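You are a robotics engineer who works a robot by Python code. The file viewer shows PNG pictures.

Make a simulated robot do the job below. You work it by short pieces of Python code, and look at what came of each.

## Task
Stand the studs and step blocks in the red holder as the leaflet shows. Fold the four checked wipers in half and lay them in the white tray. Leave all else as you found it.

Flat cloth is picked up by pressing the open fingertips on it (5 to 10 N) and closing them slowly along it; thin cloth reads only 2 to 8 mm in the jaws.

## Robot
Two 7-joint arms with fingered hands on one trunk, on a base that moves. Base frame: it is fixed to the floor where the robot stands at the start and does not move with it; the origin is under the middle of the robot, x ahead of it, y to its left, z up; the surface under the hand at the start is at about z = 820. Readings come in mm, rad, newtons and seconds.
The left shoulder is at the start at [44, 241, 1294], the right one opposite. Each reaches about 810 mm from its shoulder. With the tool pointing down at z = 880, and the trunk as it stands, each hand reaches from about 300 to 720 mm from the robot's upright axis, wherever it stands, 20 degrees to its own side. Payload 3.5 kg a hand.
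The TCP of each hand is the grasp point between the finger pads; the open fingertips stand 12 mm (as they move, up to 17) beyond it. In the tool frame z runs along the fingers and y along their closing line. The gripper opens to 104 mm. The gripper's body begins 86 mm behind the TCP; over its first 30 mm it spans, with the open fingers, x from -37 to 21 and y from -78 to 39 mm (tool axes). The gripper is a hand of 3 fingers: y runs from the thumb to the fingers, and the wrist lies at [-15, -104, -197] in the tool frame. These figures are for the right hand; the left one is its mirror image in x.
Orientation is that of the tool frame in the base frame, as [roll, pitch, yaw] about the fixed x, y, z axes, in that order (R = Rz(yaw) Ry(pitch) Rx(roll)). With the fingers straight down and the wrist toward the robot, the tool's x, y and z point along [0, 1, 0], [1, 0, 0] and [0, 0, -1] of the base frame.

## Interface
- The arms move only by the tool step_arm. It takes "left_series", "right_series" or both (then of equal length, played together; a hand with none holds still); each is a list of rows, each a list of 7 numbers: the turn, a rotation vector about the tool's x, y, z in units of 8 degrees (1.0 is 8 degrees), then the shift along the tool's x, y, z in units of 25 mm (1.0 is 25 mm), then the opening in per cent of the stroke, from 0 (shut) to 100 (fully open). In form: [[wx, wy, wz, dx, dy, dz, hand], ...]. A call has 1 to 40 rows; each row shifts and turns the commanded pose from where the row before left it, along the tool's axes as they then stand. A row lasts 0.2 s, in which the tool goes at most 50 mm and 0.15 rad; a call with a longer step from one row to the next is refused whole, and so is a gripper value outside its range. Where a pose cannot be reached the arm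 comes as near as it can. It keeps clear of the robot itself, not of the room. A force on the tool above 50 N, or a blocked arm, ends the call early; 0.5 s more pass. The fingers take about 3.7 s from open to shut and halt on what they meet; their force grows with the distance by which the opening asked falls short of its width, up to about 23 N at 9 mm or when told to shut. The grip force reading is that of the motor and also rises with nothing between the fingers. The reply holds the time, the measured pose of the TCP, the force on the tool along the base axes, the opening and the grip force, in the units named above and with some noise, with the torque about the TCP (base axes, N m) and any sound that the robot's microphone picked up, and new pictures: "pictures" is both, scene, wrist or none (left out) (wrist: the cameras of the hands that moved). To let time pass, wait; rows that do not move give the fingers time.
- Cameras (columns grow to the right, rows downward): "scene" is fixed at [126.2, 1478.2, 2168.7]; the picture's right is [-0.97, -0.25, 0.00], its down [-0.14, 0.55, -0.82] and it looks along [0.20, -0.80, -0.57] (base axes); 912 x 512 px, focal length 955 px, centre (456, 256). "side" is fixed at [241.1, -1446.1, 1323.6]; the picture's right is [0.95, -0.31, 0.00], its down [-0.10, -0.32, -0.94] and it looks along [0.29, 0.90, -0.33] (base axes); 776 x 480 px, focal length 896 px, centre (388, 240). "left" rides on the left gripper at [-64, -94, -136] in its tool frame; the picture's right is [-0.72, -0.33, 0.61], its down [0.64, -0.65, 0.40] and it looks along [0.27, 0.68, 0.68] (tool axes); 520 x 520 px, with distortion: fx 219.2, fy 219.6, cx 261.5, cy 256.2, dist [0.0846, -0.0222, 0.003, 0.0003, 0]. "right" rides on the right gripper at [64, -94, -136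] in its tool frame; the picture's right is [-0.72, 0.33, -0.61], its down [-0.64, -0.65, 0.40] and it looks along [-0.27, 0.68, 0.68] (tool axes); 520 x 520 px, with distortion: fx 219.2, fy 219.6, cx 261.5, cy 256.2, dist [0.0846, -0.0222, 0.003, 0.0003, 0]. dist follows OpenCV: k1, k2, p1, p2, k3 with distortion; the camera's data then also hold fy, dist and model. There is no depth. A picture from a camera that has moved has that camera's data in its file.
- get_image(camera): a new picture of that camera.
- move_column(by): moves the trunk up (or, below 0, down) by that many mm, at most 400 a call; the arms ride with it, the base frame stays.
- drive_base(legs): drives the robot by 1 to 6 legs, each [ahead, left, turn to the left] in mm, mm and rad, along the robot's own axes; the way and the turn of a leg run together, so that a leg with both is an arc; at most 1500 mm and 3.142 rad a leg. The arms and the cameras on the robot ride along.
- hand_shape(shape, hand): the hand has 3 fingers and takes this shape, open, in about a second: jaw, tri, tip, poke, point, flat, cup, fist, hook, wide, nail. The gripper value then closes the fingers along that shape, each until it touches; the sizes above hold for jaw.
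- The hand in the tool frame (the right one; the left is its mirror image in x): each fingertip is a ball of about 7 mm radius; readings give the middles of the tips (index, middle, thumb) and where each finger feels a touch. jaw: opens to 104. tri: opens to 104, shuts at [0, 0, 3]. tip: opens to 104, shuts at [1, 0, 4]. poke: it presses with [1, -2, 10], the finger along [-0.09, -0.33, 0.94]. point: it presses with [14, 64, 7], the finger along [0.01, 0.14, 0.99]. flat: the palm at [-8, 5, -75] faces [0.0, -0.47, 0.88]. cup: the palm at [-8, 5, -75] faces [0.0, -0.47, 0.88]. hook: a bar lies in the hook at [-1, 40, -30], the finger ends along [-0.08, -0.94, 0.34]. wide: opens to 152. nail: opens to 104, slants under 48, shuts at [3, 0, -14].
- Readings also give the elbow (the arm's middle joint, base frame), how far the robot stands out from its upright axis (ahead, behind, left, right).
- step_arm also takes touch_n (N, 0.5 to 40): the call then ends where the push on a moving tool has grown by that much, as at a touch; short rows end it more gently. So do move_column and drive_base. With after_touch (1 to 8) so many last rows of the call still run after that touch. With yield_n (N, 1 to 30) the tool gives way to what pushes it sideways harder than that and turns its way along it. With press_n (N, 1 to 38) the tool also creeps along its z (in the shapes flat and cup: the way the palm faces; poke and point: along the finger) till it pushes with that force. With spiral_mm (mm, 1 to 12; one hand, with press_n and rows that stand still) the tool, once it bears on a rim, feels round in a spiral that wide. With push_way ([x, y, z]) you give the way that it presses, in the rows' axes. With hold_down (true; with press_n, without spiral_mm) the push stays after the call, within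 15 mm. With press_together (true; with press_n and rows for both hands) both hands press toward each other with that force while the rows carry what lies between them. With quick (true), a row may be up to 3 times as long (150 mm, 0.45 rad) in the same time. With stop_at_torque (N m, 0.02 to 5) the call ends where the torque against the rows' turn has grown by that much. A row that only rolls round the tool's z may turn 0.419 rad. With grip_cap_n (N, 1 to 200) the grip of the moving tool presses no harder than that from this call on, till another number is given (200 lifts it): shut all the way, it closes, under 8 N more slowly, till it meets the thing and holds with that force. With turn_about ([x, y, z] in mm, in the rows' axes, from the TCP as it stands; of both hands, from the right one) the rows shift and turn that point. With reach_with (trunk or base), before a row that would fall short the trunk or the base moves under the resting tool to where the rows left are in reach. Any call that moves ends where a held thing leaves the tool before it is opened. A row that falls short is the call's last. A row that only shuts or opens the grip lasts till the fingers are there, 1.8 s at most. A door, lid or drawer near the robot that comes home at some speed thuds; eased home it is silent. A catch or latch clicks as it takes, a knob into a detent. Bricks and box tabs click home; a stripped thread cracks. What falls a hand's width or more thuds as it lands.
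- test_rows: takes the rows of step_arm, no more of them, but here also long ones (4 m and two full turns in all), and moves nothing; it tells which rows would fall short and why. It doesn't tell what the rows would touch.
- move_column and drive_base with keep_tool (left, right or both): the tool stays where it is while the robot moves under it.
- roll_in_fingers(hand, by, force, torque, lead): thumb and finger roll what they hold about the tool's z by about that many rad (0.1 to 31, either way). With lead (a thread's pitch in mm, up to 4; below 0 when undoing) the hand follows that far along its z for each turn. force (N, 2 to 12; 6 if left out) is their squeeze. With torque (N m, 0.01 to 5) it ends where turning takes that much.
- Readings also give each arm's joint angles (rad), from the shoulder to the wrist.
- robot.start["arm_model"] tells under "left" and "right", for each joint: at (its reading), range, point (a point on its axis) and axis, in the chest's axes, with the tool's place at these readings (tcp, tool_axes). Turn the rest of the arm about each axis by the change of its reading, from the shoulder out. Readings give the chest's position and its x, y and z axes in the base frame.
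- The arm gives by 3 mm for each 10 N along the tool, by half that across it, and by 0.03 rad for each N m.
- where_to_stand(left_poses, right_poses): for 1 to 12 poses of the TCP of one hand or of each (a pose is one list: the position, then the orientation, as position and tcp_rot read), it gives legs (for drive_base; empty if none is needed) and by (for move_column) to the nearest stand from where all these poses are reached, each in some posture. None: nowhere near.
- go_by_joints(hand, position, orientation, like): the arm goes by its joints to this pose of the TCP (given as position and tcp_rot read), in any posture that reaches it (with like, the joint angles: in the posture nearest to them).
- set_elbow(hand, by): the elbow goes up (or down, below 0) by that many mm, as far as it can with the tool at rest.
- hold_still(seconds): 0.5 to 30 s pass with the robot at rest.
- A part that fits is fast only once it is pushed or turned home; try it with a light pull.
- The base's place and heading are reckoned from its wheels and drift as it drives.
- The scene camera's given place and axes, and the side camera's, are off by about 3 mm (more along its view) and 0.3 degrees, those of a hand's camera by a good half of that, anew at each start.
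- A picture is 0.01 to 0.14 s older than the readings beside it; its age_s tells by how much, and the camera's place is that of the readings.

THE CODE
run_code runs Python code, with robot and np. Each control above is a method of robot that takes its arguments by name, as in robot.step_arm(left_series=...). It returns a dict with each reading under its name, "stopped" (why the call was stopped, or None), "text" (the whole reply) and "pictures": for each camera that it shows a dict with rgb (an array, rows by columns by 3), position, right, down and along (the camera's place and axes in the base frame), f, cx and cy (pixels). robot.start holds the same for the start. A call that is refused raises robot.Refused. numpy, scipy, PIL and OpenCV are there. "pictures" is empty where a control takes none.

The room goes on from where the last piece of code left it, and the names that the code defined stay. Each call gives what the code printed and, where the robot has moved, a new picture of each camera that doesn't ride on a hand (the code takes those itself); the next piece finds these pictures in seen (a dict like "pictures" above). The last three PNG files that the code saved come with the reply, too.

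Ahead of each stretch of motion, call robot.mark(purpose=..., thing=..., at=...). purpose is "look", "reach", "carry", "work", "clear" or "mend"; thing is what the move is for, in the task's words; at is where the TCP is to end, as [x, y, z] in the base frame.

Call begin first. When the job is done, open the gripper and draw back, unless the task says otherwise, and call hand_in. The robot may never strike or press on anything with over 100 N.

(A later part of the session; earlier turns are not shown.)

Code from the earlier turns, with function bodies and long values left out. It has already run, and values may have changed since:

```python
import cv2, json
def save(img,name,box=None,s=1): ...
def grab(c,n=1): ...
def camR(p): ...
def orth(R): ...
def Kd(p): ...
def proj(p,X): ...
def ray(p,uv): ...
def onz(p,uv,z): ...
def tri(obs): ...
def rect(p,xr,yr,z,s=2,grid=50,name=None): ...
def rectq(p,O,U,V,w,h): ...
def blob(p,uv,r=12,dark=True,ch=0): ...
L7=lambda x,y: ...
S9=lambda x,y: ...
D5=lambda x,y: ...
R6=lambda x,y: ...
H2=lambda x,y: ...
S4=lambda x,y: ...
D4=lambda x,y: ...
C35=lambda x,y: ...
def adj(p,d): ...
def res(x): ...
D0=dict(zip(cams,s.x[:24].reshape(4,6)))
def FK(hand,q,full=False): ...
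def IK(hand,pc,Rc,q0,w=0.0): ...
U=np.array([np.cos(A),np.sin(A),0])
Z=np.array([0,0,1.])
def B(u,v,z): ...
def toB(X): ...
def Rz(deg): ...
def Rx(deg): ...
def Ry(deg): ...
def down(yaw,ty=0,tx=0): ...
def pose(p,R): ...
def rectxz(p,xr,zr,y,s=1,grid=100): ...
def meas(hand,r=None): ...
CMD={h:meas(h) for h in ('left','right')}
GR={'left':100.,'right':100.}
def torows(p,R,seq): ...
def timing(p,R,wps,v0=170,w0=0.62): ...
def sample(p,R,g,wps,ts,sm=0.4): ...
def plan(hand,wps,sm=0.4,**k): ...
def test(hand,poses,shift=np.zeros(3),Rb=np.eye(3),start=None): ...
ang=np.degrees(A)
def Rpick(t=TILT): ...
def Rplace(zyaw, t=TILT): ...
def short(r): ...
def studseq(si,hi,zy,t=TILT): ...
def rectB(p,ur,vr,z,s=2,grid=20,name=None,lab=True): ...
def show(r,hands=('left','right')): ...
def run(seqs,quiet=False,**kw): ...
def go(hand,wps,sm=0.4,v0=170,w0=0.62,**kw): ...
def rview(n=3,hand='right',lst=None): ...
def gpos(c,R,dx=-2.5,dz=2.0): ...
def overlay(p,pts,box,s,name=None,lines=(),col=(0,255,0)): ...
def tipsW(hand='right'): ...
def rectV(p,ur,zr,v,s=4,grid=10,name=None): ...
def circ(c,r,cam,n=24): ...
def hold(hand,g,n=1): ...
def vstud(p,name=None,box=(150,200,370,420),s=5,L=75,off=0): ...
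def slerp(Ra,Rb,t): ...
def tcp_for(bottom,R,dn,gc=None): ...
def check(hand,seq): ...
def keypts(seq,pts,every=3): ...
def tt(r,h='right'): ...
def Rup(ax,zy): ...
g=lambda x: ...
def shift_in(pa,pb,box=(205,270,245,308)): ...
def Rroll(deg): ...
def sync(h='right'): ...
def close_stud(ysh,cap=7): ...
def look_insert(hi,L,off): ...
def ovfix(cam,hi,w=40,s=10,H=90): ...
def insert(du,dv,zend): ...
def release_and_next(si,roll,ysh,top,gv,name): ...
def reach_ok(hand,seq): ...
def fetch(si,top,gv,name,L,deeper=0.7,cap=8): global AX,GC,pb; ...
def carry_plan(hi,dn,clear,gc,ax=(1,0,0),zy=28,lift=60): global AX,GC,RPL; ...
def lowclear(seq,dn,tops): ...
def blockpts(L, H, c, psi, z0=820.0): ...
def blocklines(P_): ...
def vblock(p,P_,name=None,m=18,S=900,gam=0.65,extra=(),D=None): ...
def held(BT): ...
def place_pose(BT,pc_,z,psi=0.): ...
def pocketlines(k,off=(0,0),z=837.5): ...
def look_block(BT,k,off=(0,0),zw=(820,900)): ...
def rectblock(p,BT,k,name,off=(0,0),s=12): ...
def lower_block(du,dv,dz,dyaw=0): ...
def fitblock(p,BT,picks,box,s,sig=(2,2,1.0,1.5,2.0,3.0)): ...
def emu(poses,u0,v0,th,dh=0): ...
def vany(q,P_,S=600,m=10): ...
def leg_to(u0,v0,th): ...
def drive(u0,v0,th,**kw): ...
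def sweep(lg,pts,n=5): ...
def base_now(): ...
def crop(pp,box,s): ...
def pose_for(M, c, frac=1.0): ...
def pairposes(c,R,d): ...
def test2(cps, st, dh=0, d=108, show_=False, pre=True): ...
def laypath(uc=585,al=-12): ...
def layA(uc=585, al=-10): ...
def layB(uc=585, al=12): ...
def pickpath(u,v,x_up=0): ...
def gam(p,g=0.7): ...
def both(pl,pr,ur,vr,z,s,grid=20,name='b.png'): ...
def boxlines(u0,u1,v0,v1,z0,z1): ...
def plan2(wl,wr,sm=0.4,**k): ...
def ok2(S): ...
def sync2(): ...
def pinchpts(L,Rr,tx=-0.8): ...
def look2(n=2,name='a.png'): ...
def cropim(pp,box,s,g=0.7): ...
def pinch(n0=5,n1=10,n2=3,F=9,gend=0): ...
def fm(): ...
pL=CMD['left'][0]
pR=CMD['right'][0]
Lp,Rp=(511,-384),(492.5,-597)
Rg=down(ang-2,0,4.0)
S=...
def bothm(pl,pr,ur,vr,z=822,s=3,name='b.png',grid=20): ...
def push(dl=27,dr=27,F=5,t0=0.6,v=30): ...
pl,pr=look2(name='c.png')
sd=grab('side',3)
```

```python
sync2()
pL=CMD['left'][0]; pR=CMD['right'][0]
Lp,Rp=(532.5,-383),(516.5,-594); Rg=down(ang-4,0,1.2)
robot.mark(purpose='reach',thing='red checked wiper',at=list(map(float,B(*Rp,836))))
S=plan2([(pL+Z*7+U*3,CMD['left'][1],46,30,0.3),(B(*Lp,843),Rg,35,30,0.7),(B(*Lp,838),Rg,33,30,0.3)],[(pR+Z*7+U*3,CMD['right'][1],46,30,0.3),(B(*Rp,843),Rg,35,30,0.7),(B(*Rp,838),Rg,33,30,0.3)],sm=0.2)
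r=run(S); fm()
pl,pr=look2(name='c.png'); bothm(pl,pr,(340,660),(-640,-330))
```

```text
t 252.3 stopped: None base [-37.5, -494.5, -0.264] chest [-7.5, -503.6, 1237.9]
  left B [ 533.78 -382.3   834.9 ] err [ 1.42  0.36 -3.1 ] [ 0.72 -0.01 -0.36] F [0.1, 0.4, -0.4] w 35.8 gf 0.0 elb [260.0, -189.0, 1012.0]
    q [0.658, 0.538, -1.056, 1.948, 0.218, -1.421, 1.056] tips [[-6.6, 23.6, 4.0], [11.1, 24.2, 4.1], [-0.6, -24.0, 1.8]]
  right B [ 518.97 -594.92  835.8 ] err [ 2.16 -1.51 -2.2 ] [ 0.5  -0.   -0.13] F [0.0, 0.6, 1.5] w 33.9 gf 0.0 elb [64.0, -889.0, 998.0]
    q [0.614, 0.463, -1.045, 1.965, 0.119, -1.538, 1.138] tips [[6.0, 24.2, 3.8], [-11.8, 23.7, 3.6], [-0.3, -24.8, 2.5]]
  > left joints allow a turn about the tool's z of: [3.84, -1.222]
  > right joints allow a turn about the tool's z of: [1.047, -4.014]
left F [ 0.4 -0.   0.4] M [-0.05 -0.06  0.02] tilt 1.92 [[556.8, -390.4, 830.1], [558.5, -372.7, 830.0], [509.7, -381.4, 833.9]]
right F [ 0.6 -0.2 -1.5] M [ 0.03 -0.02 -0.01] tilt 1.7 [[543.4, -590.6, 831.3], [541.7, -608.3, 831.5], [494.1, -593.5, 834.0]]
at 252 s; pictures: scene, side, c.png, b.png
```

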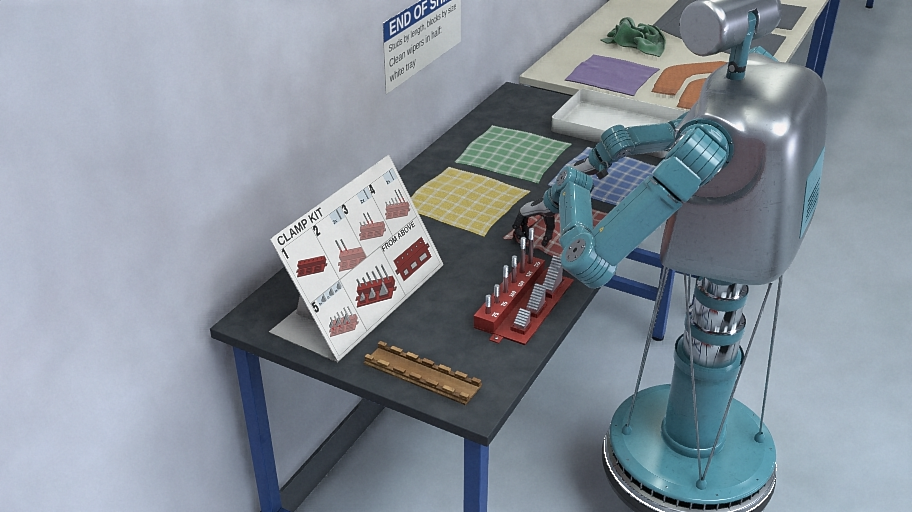

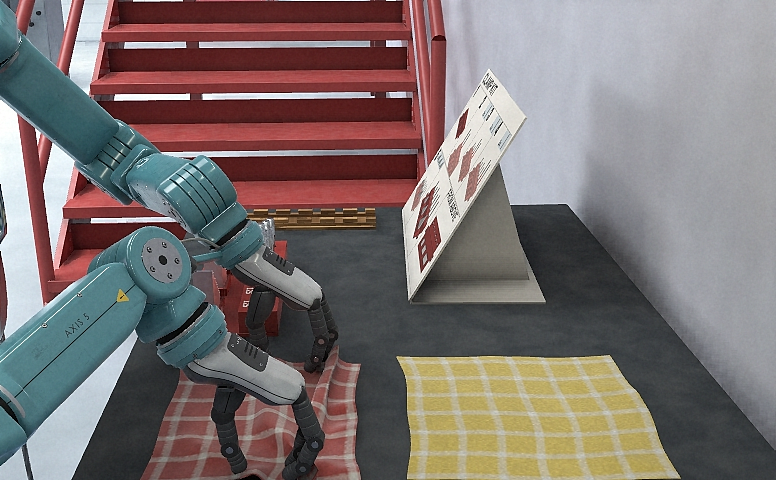

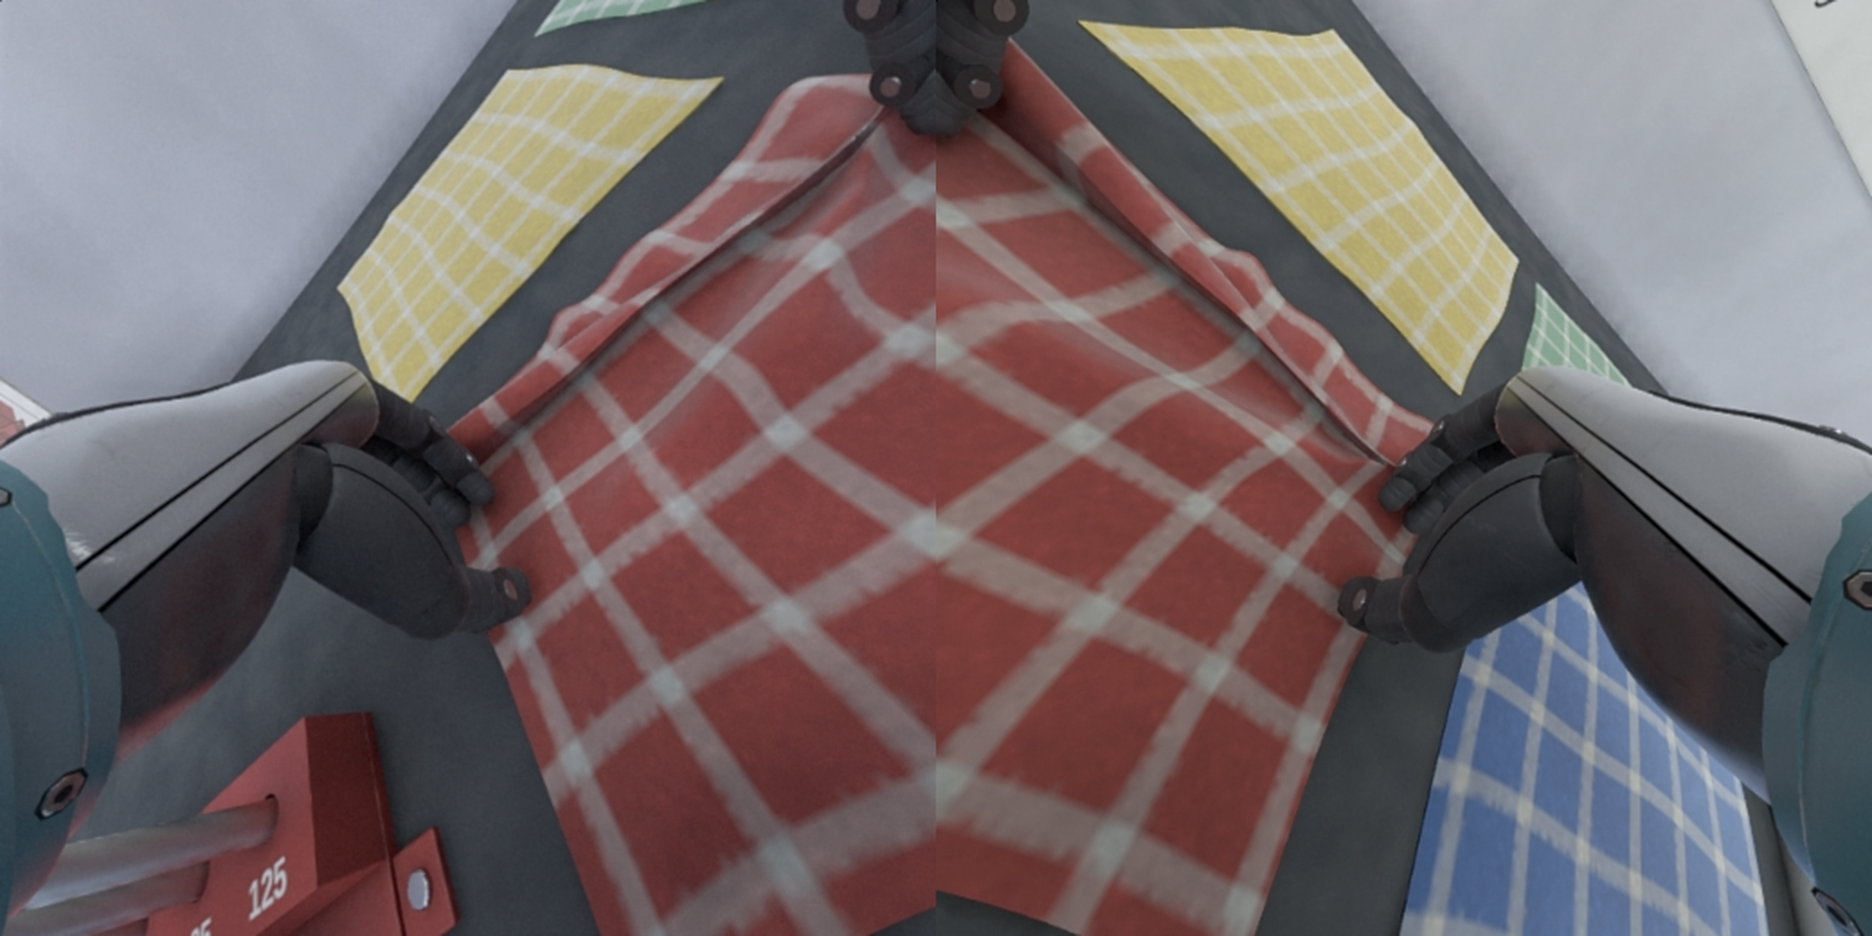

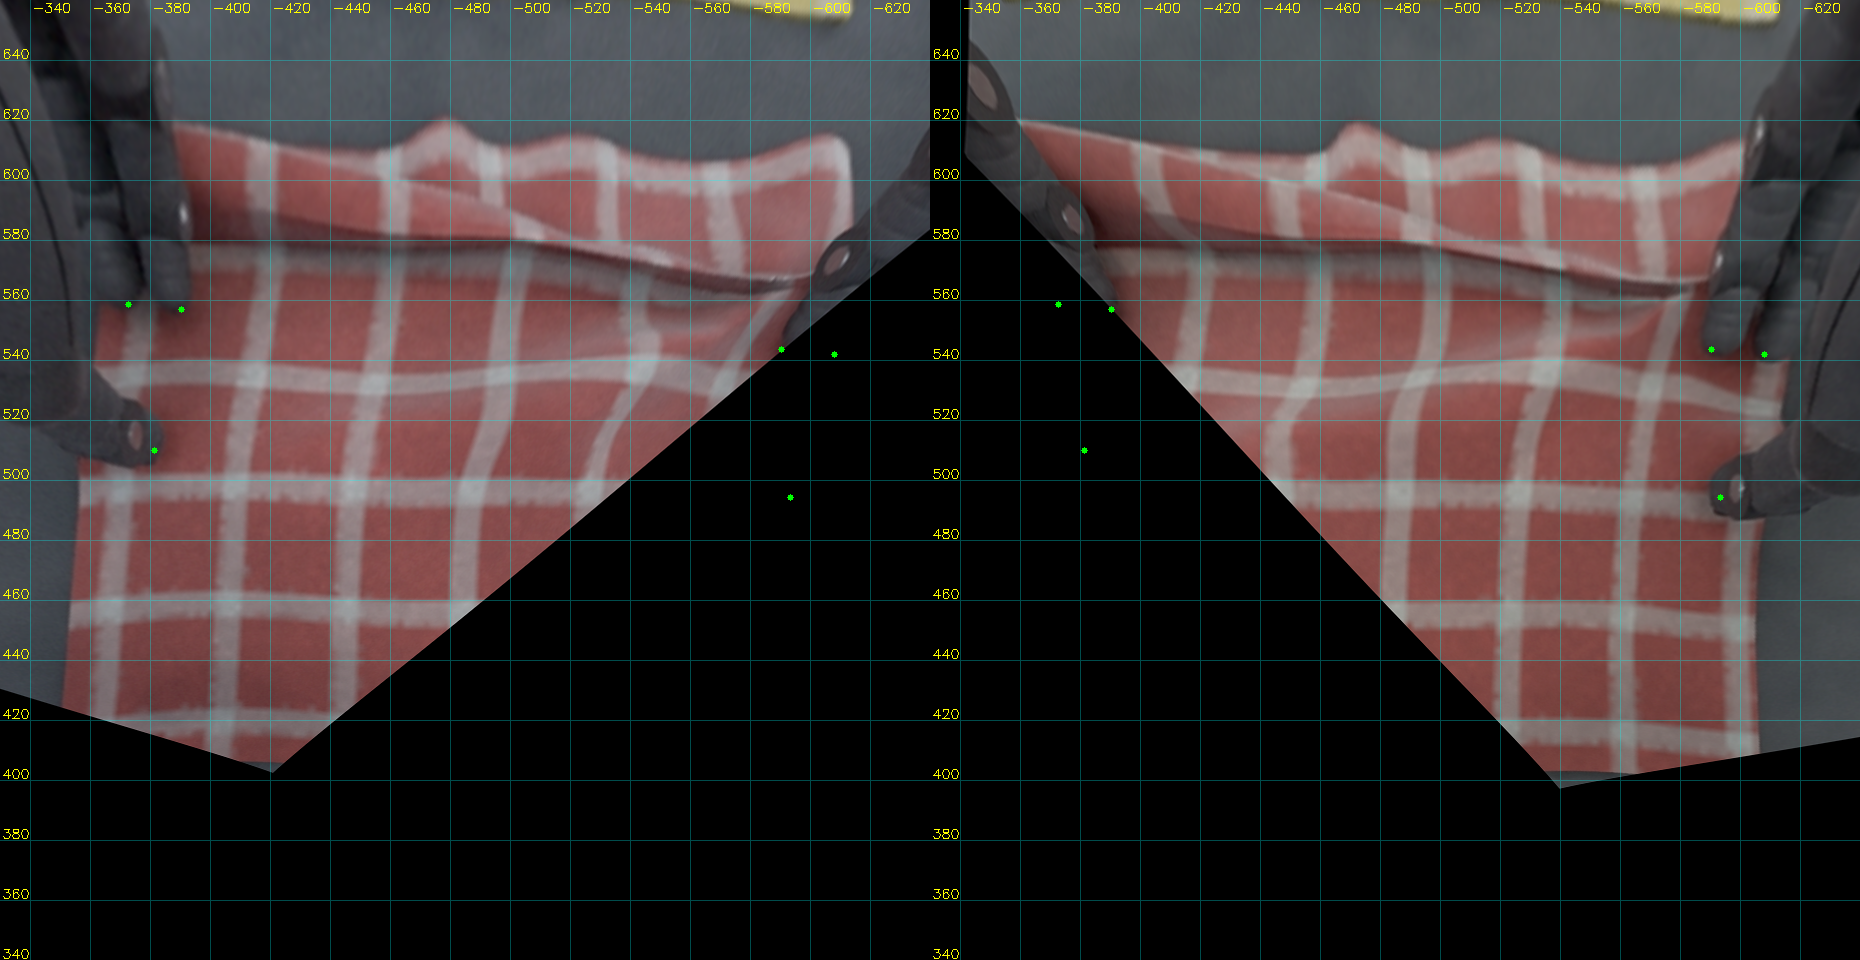

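```python
def closerows(h,w0,n0=4,n2=3,step=3.3,k=0.5):
    n1=int(round(w0/step)); g0=w0/1.04
    gs=np.linspace(g0,0,n1+1)[1:]
    p_,R_=CMD[h]; y=R_[:,1]*[1,1,0]; y/=np.linalg.norm(y)
    seq=[(p_,R_,GR[h])]*n0+[(p_-y*k*w0*(i+1)/n1,R_,g) for i,g in enumerate(gs)]
    return seq+[seq[-1]]*n2
sync2()
robot.mark(purpose='work',thing='red checked wiper',at=list(map(float,B(517,-382,833))))
r=run({'left':closerows('left',34.5)},press_n=3.5); print(r.get('left_mean force'))
fm()
pl,pr=look2(name='c.png'); bothm(pl,pr,(340,660),(-640,-330))
sd=grab('side',3); save(np.hstack([cropim(pl,(235,255,325,355),9,0.6),cropim(sd,(235,330,335,400),9,0.6)[:630].repeat(1,0).__array__()[:630]]) if False else cropim(pl,(235,255,325,355),10,0.6),'a.png')
```

```text
t 256.0 stopped: None base [-37.5, -494.5, -0.264] chest [-7.6, -503.6, 1237.9]
  left B [ 517.99 -381.93  831.5 ] err [ 1.2  -1.06 -3.4 ] [-0.63 -0.29 -0.11] F [3.4, -0.4, 4.3] w 6.1 gf 23.1 elb [250.0, -182.0, 1008.0]
    q [0.616, 0.555, -1.063, 2.0, 0.175, -1.428, 1.082] tips [[-6.5, 9.7, 3.4], [11.1, 7.0, 0.3], [-0.4, 4.1, -1.7]]
  > left joints allow a turn about the tool's z of: [4.014, -0.873]
[3.36, -0.27, 3.54]
left F [ 0.6  3.3 -4.4] M [-0.02 -0.08  0.  ] tilt 1.29 [[527.2, -389.0, 827.9], [525.7, -371.3, 831.0], [522.1, -382.6, 833.1]]
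right F [ 0.3 -0.  -0.3] M [-0.01  0.   -0.02] tilt 1.7 [[543.2, -590.6, 831.0], [541.5, -608.4, 831.2], [494.0, -593.6, 833.7]]
at 256 s; pictures: scene, side, c.png, b.png, a.png
```

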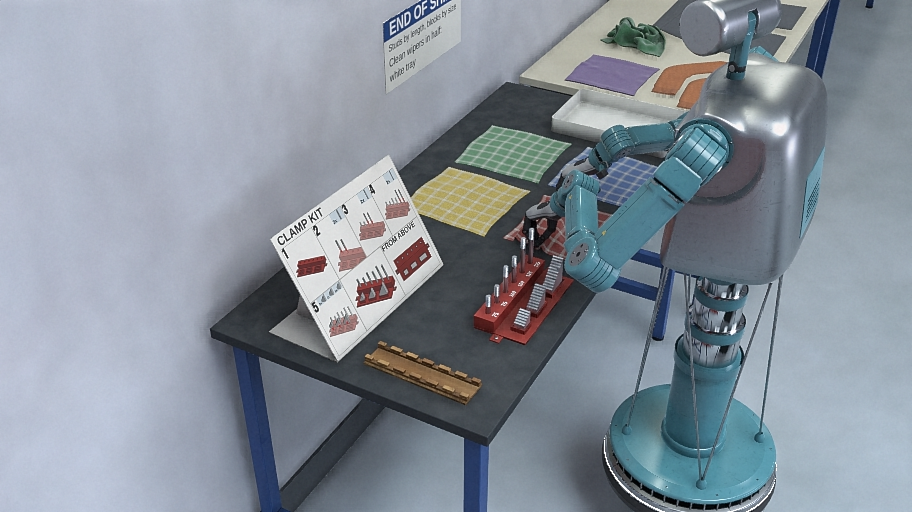

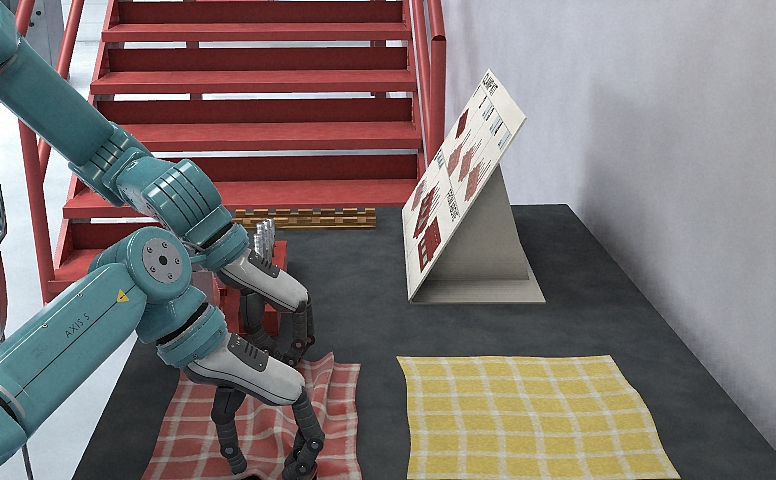

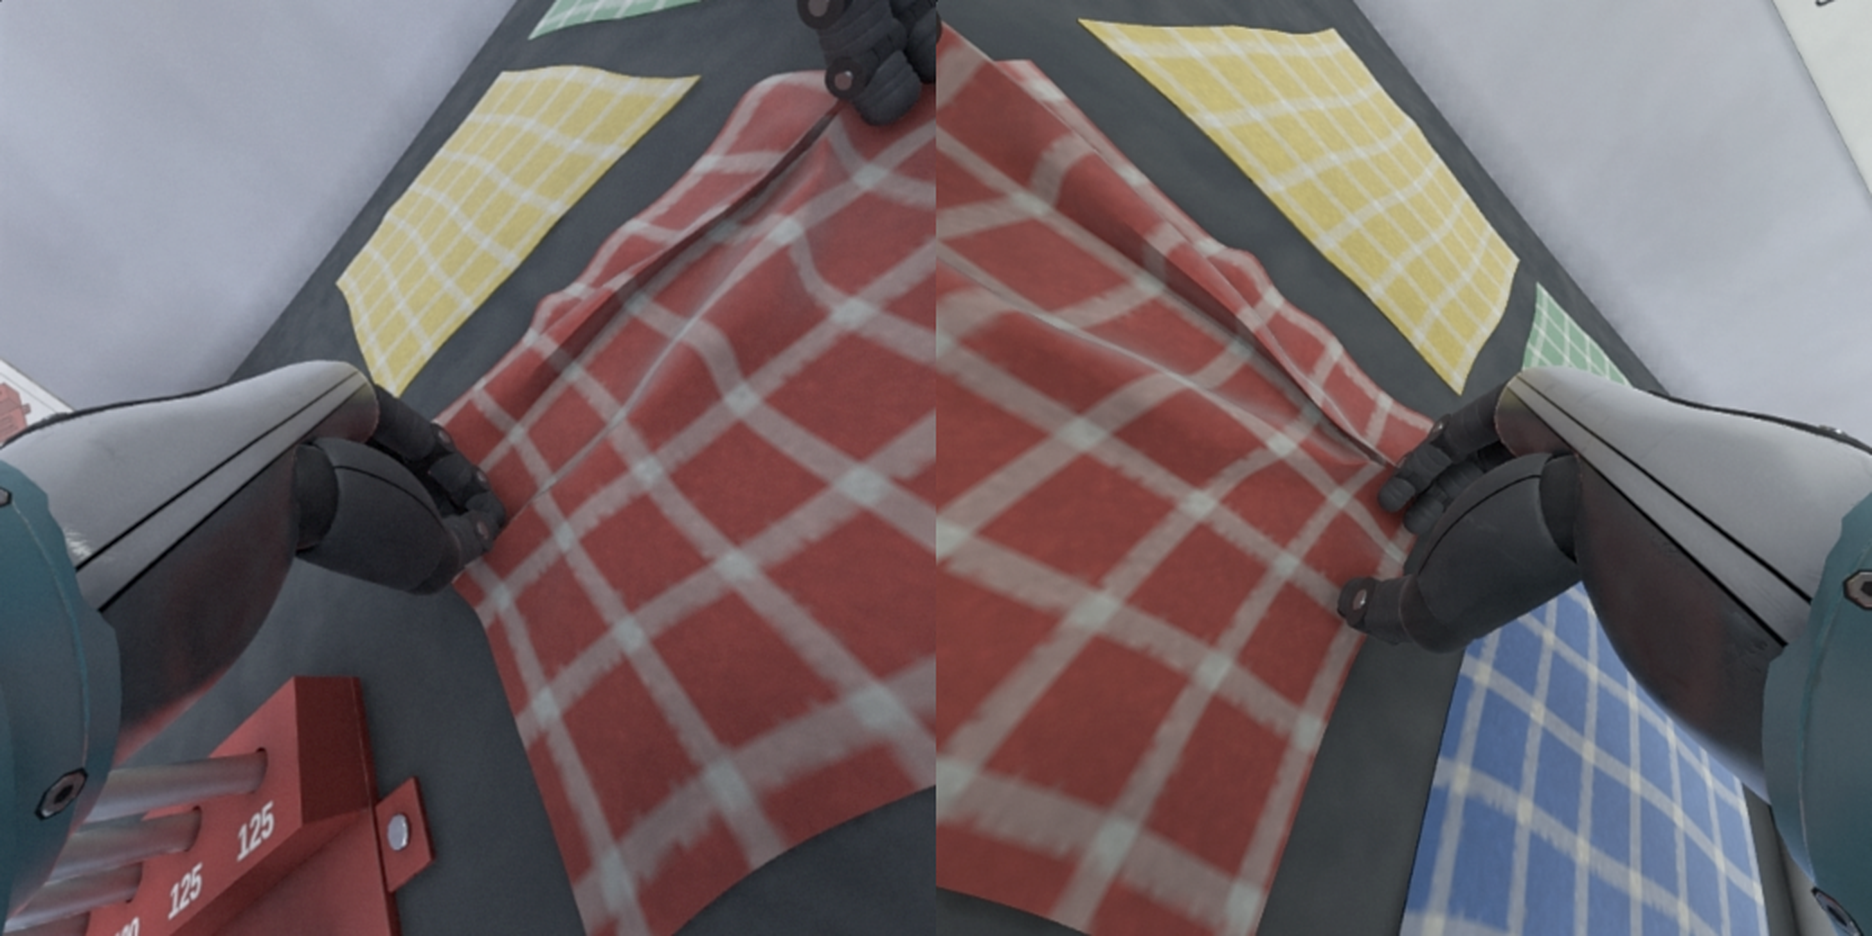

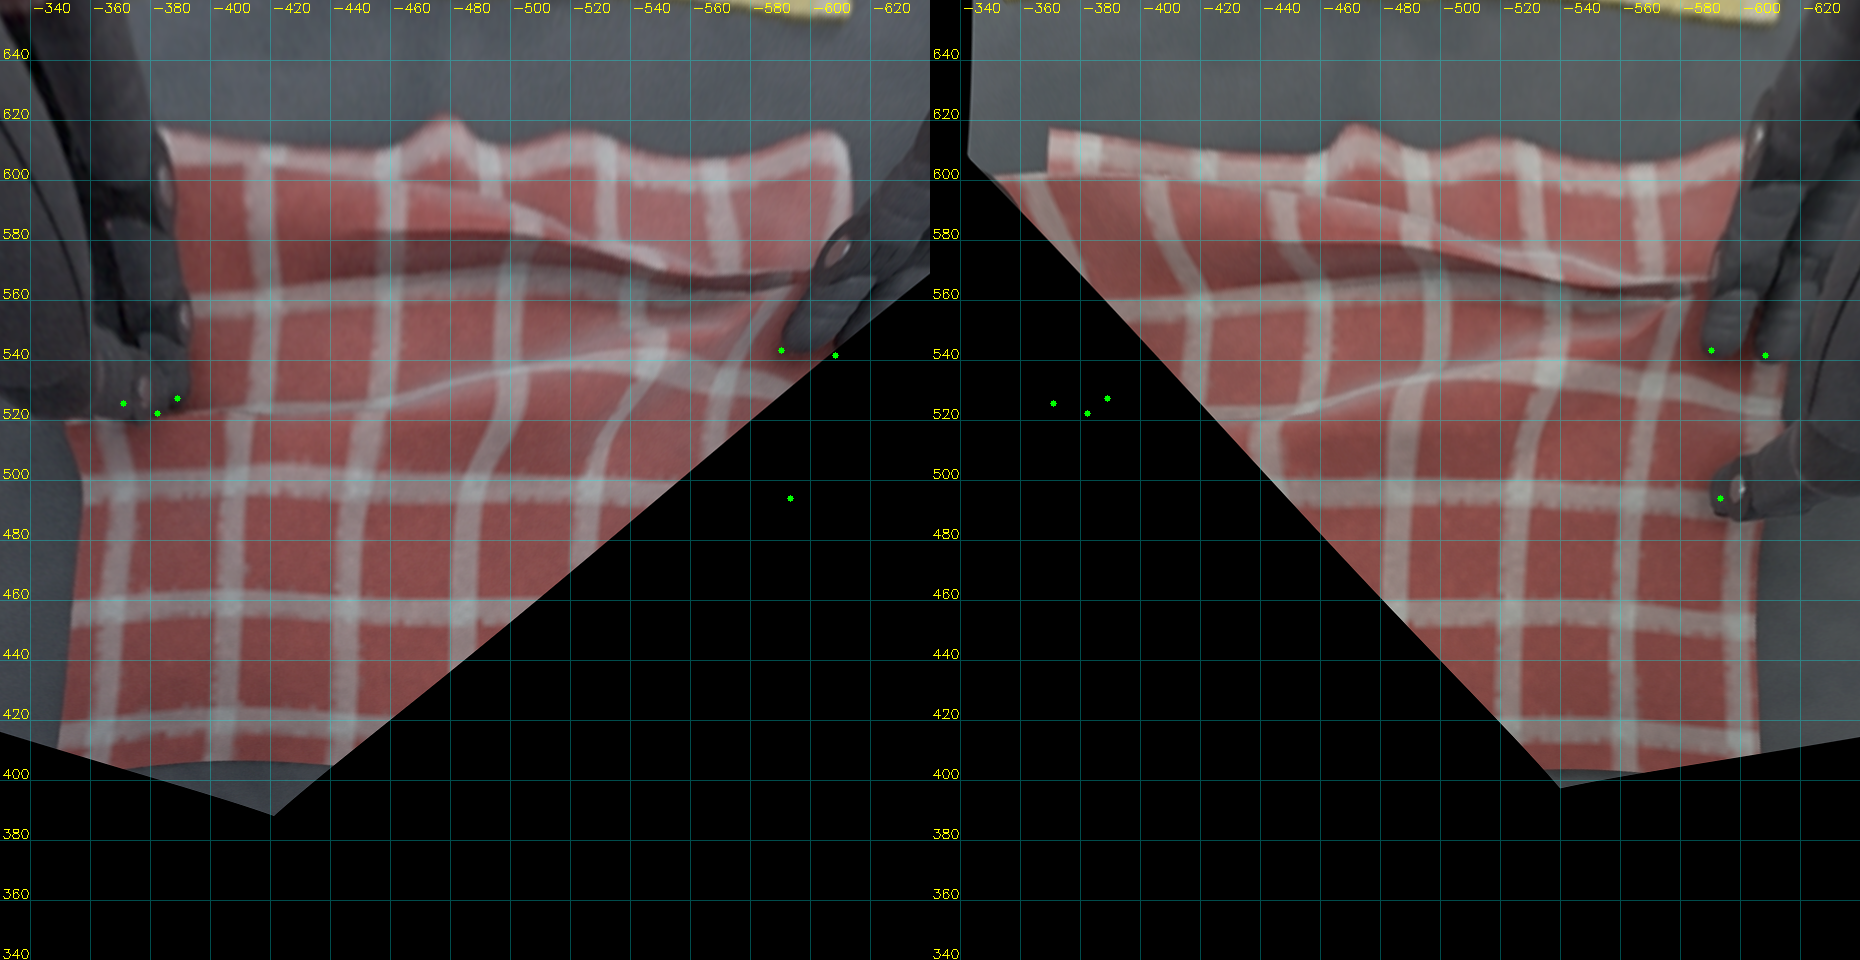

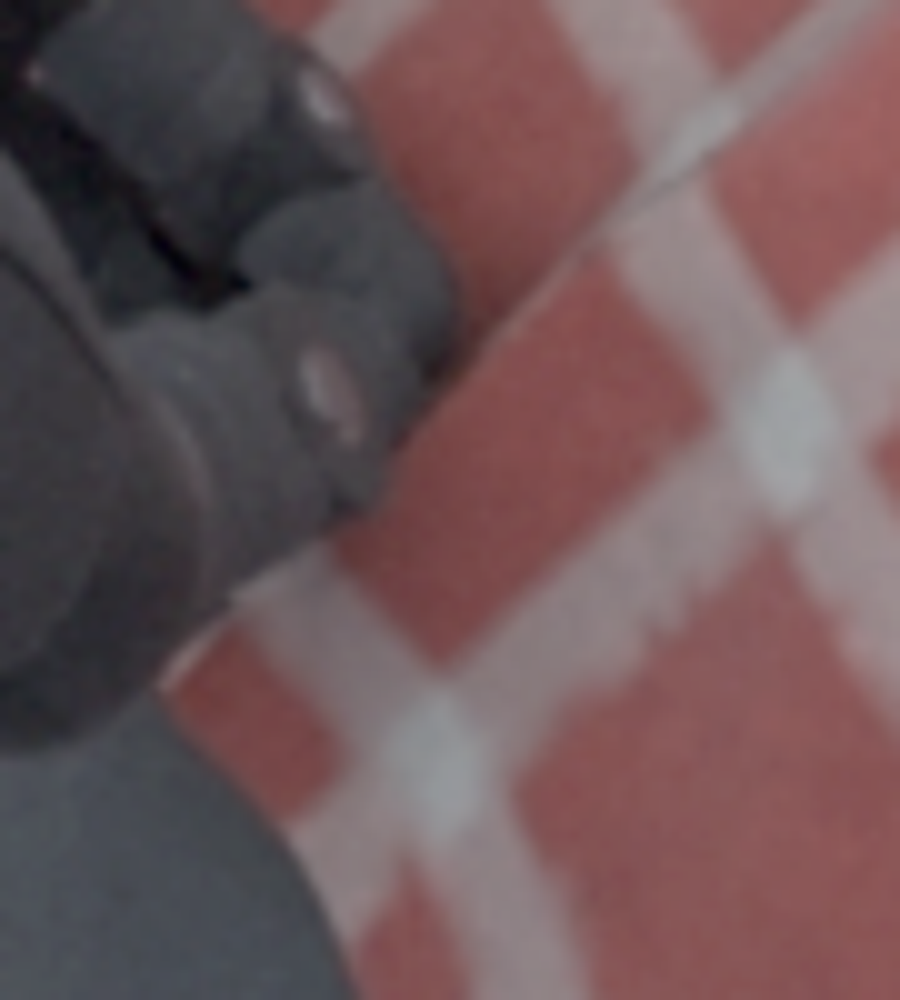

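```python
sync2(); GR['left']=6
pL=CMD['left'][0]; pR=CMD['right'][0]
Rg=down(ang-2,0,-7)
zt=821+10+60*np.sin(np.radians(7))
robot.mark(purpose='mend',thing='red checked wiper',at=list(map(float,B(425,-585,zt))))
S=plan2([(pL+Z*26,CMD['left'][1],22,40,0.7),(B(484,-378,zt+16),Rg,92,30,2.5),(B(484,-378,zt+4),Rg,100,30,0.4)],
        [(pR+Z*26,CMD['right'][1],40,40,0.7),(B(484,-585,zt+16),Rg,96,30,2.5),(B(484,-585,zt+4),Rg,100,30,0.4)],sm=0.2)
T={h:S[h]+[(S[h][-1][0]-U*58-Z*4,Rg,100)] for h in S}
if ok2(T):
    r=run(S); fm()
    r=push(58,58,F=5,t0=0.6,v=45)
pl,pr=look2(name='c.png'); bothm(pl,pr,(320,640),(-640,-330))
sd=grab('side',3); save(gam(sd),'a.png',(80,320,380,480),6)
```

```text
t 260.4 stopped: None base [-37.5, -494.5, -0.264] chest [-7.5, -503.6, 1237.9]
  left B [ 482.66 -376.67  839.5 ] err [-0.96  1.62 -2.81] [0.2  0.36 0.37] F [0.9, 0.3, 0.3] w 99.5 gf 0.1 elb [222.0, -159.0, 999.0]
    q [0.492, 0.614, -1.119, 2.175, -0.093, -1.461, 1.189] tips [[-6.3, 56.9, 3.1], [10.5, 59.0, 3.3], [0.4, -59.7, 1.1]]
  right B [ 483.58 -584.62  841.8 ] err [-0.31  0.47 -0.51] [-0.08 -0.03  0.27] F [-0.1, -0.2, -0.1] w 98.6 gf 0.1 elb [36.0, -892.0, 988.0]
    q [0.527, 0.503, -1.161, 2.122, -0.136, -1.55, 1.234] tips [[6.5, 59.3, 2.8], [-10.3, 59.4, 3.7], [-0.1, -60.1, 1.2]]
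  > left joints allow a turn about the tool's z of: [4.712, -1.222]
  > right joints allow a turn about the tool's z of: [1.047, -4.712]
left F [ 0.5  0.8 -0.2] M [ 0.1  -0.06  0.04] tilt -6.79 [[539.2, -385.3, 843.1], [542.0, -368.6, 843.3], [423.6, -373.8, 831.3]]
right F [-0.2 -0.1  0.1] M [-0.01  0.04 -0.04] tilt -7.08 [[543.0, -580.5, 846.3], [542.5, -597.3, 845.5], [424.1, -582.4, 833.2]]
t 263.2 stopped: None base [-37.5, -494.5, -0.264] chest [-7.2, -503.7, 1238.0]
  left B [ 429.56 -374.97  835.6 ] err [ 4.52 -1.89 -3.9 ] [ 0.17 -0.21 -0.14] F [6.7, -1.5, 7.0] w 100.2 gf 0.1 elb [193.0, -142.0, 992.0]
    q [0.368, 0.649, -1.166, 2.3, -0.225, -1.518, 1.23] tips [[-6.3, 56.9, 3.1], [10.5, 59.0, 3.3], [1.1, -56.9, 2.3]]
  right B [ 429.69 -581.88  835.4 ] err [ 4.05 -0.59 -6.4 ] [0.17 0.16 0.08] F [3.4, -0.2, 5.9] w 99.5 gf 0.1 elb [5.0, -888.0, 977.0]
    q [0.412, 0.522, -1.22, 2.234, -0.271, -1.614, 1.271] tips [[6.5, 59.3, 2.8], [-10.3, 59.4, 3.7], [0.7, -63.5, 0.5]]
  > left joints allow a turn about the tool's z of: [5.411, -1.047]
  > right joints allow a turn about the tool's z of: [0.873, -5.585]
left F [ 0.5  7.6 -6.2] M [ 0.41 -0.06  0.05] tilt -6.62 [[486.1, -383.5, 839.1], [488.9, -366.8, 839.2], [373.4, -371.7, 826.8]]
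right F [ 0.8  4.  -5.5] M [0.34 0.03 0.03] tilt -6.91 [[489.1, -577.8, 839.8], [488.6, -594.6, 838.8], [366.8, -578.6, 827.3]]
at 263 s; pictures: scene, side, c.png, b.png, a.png
```

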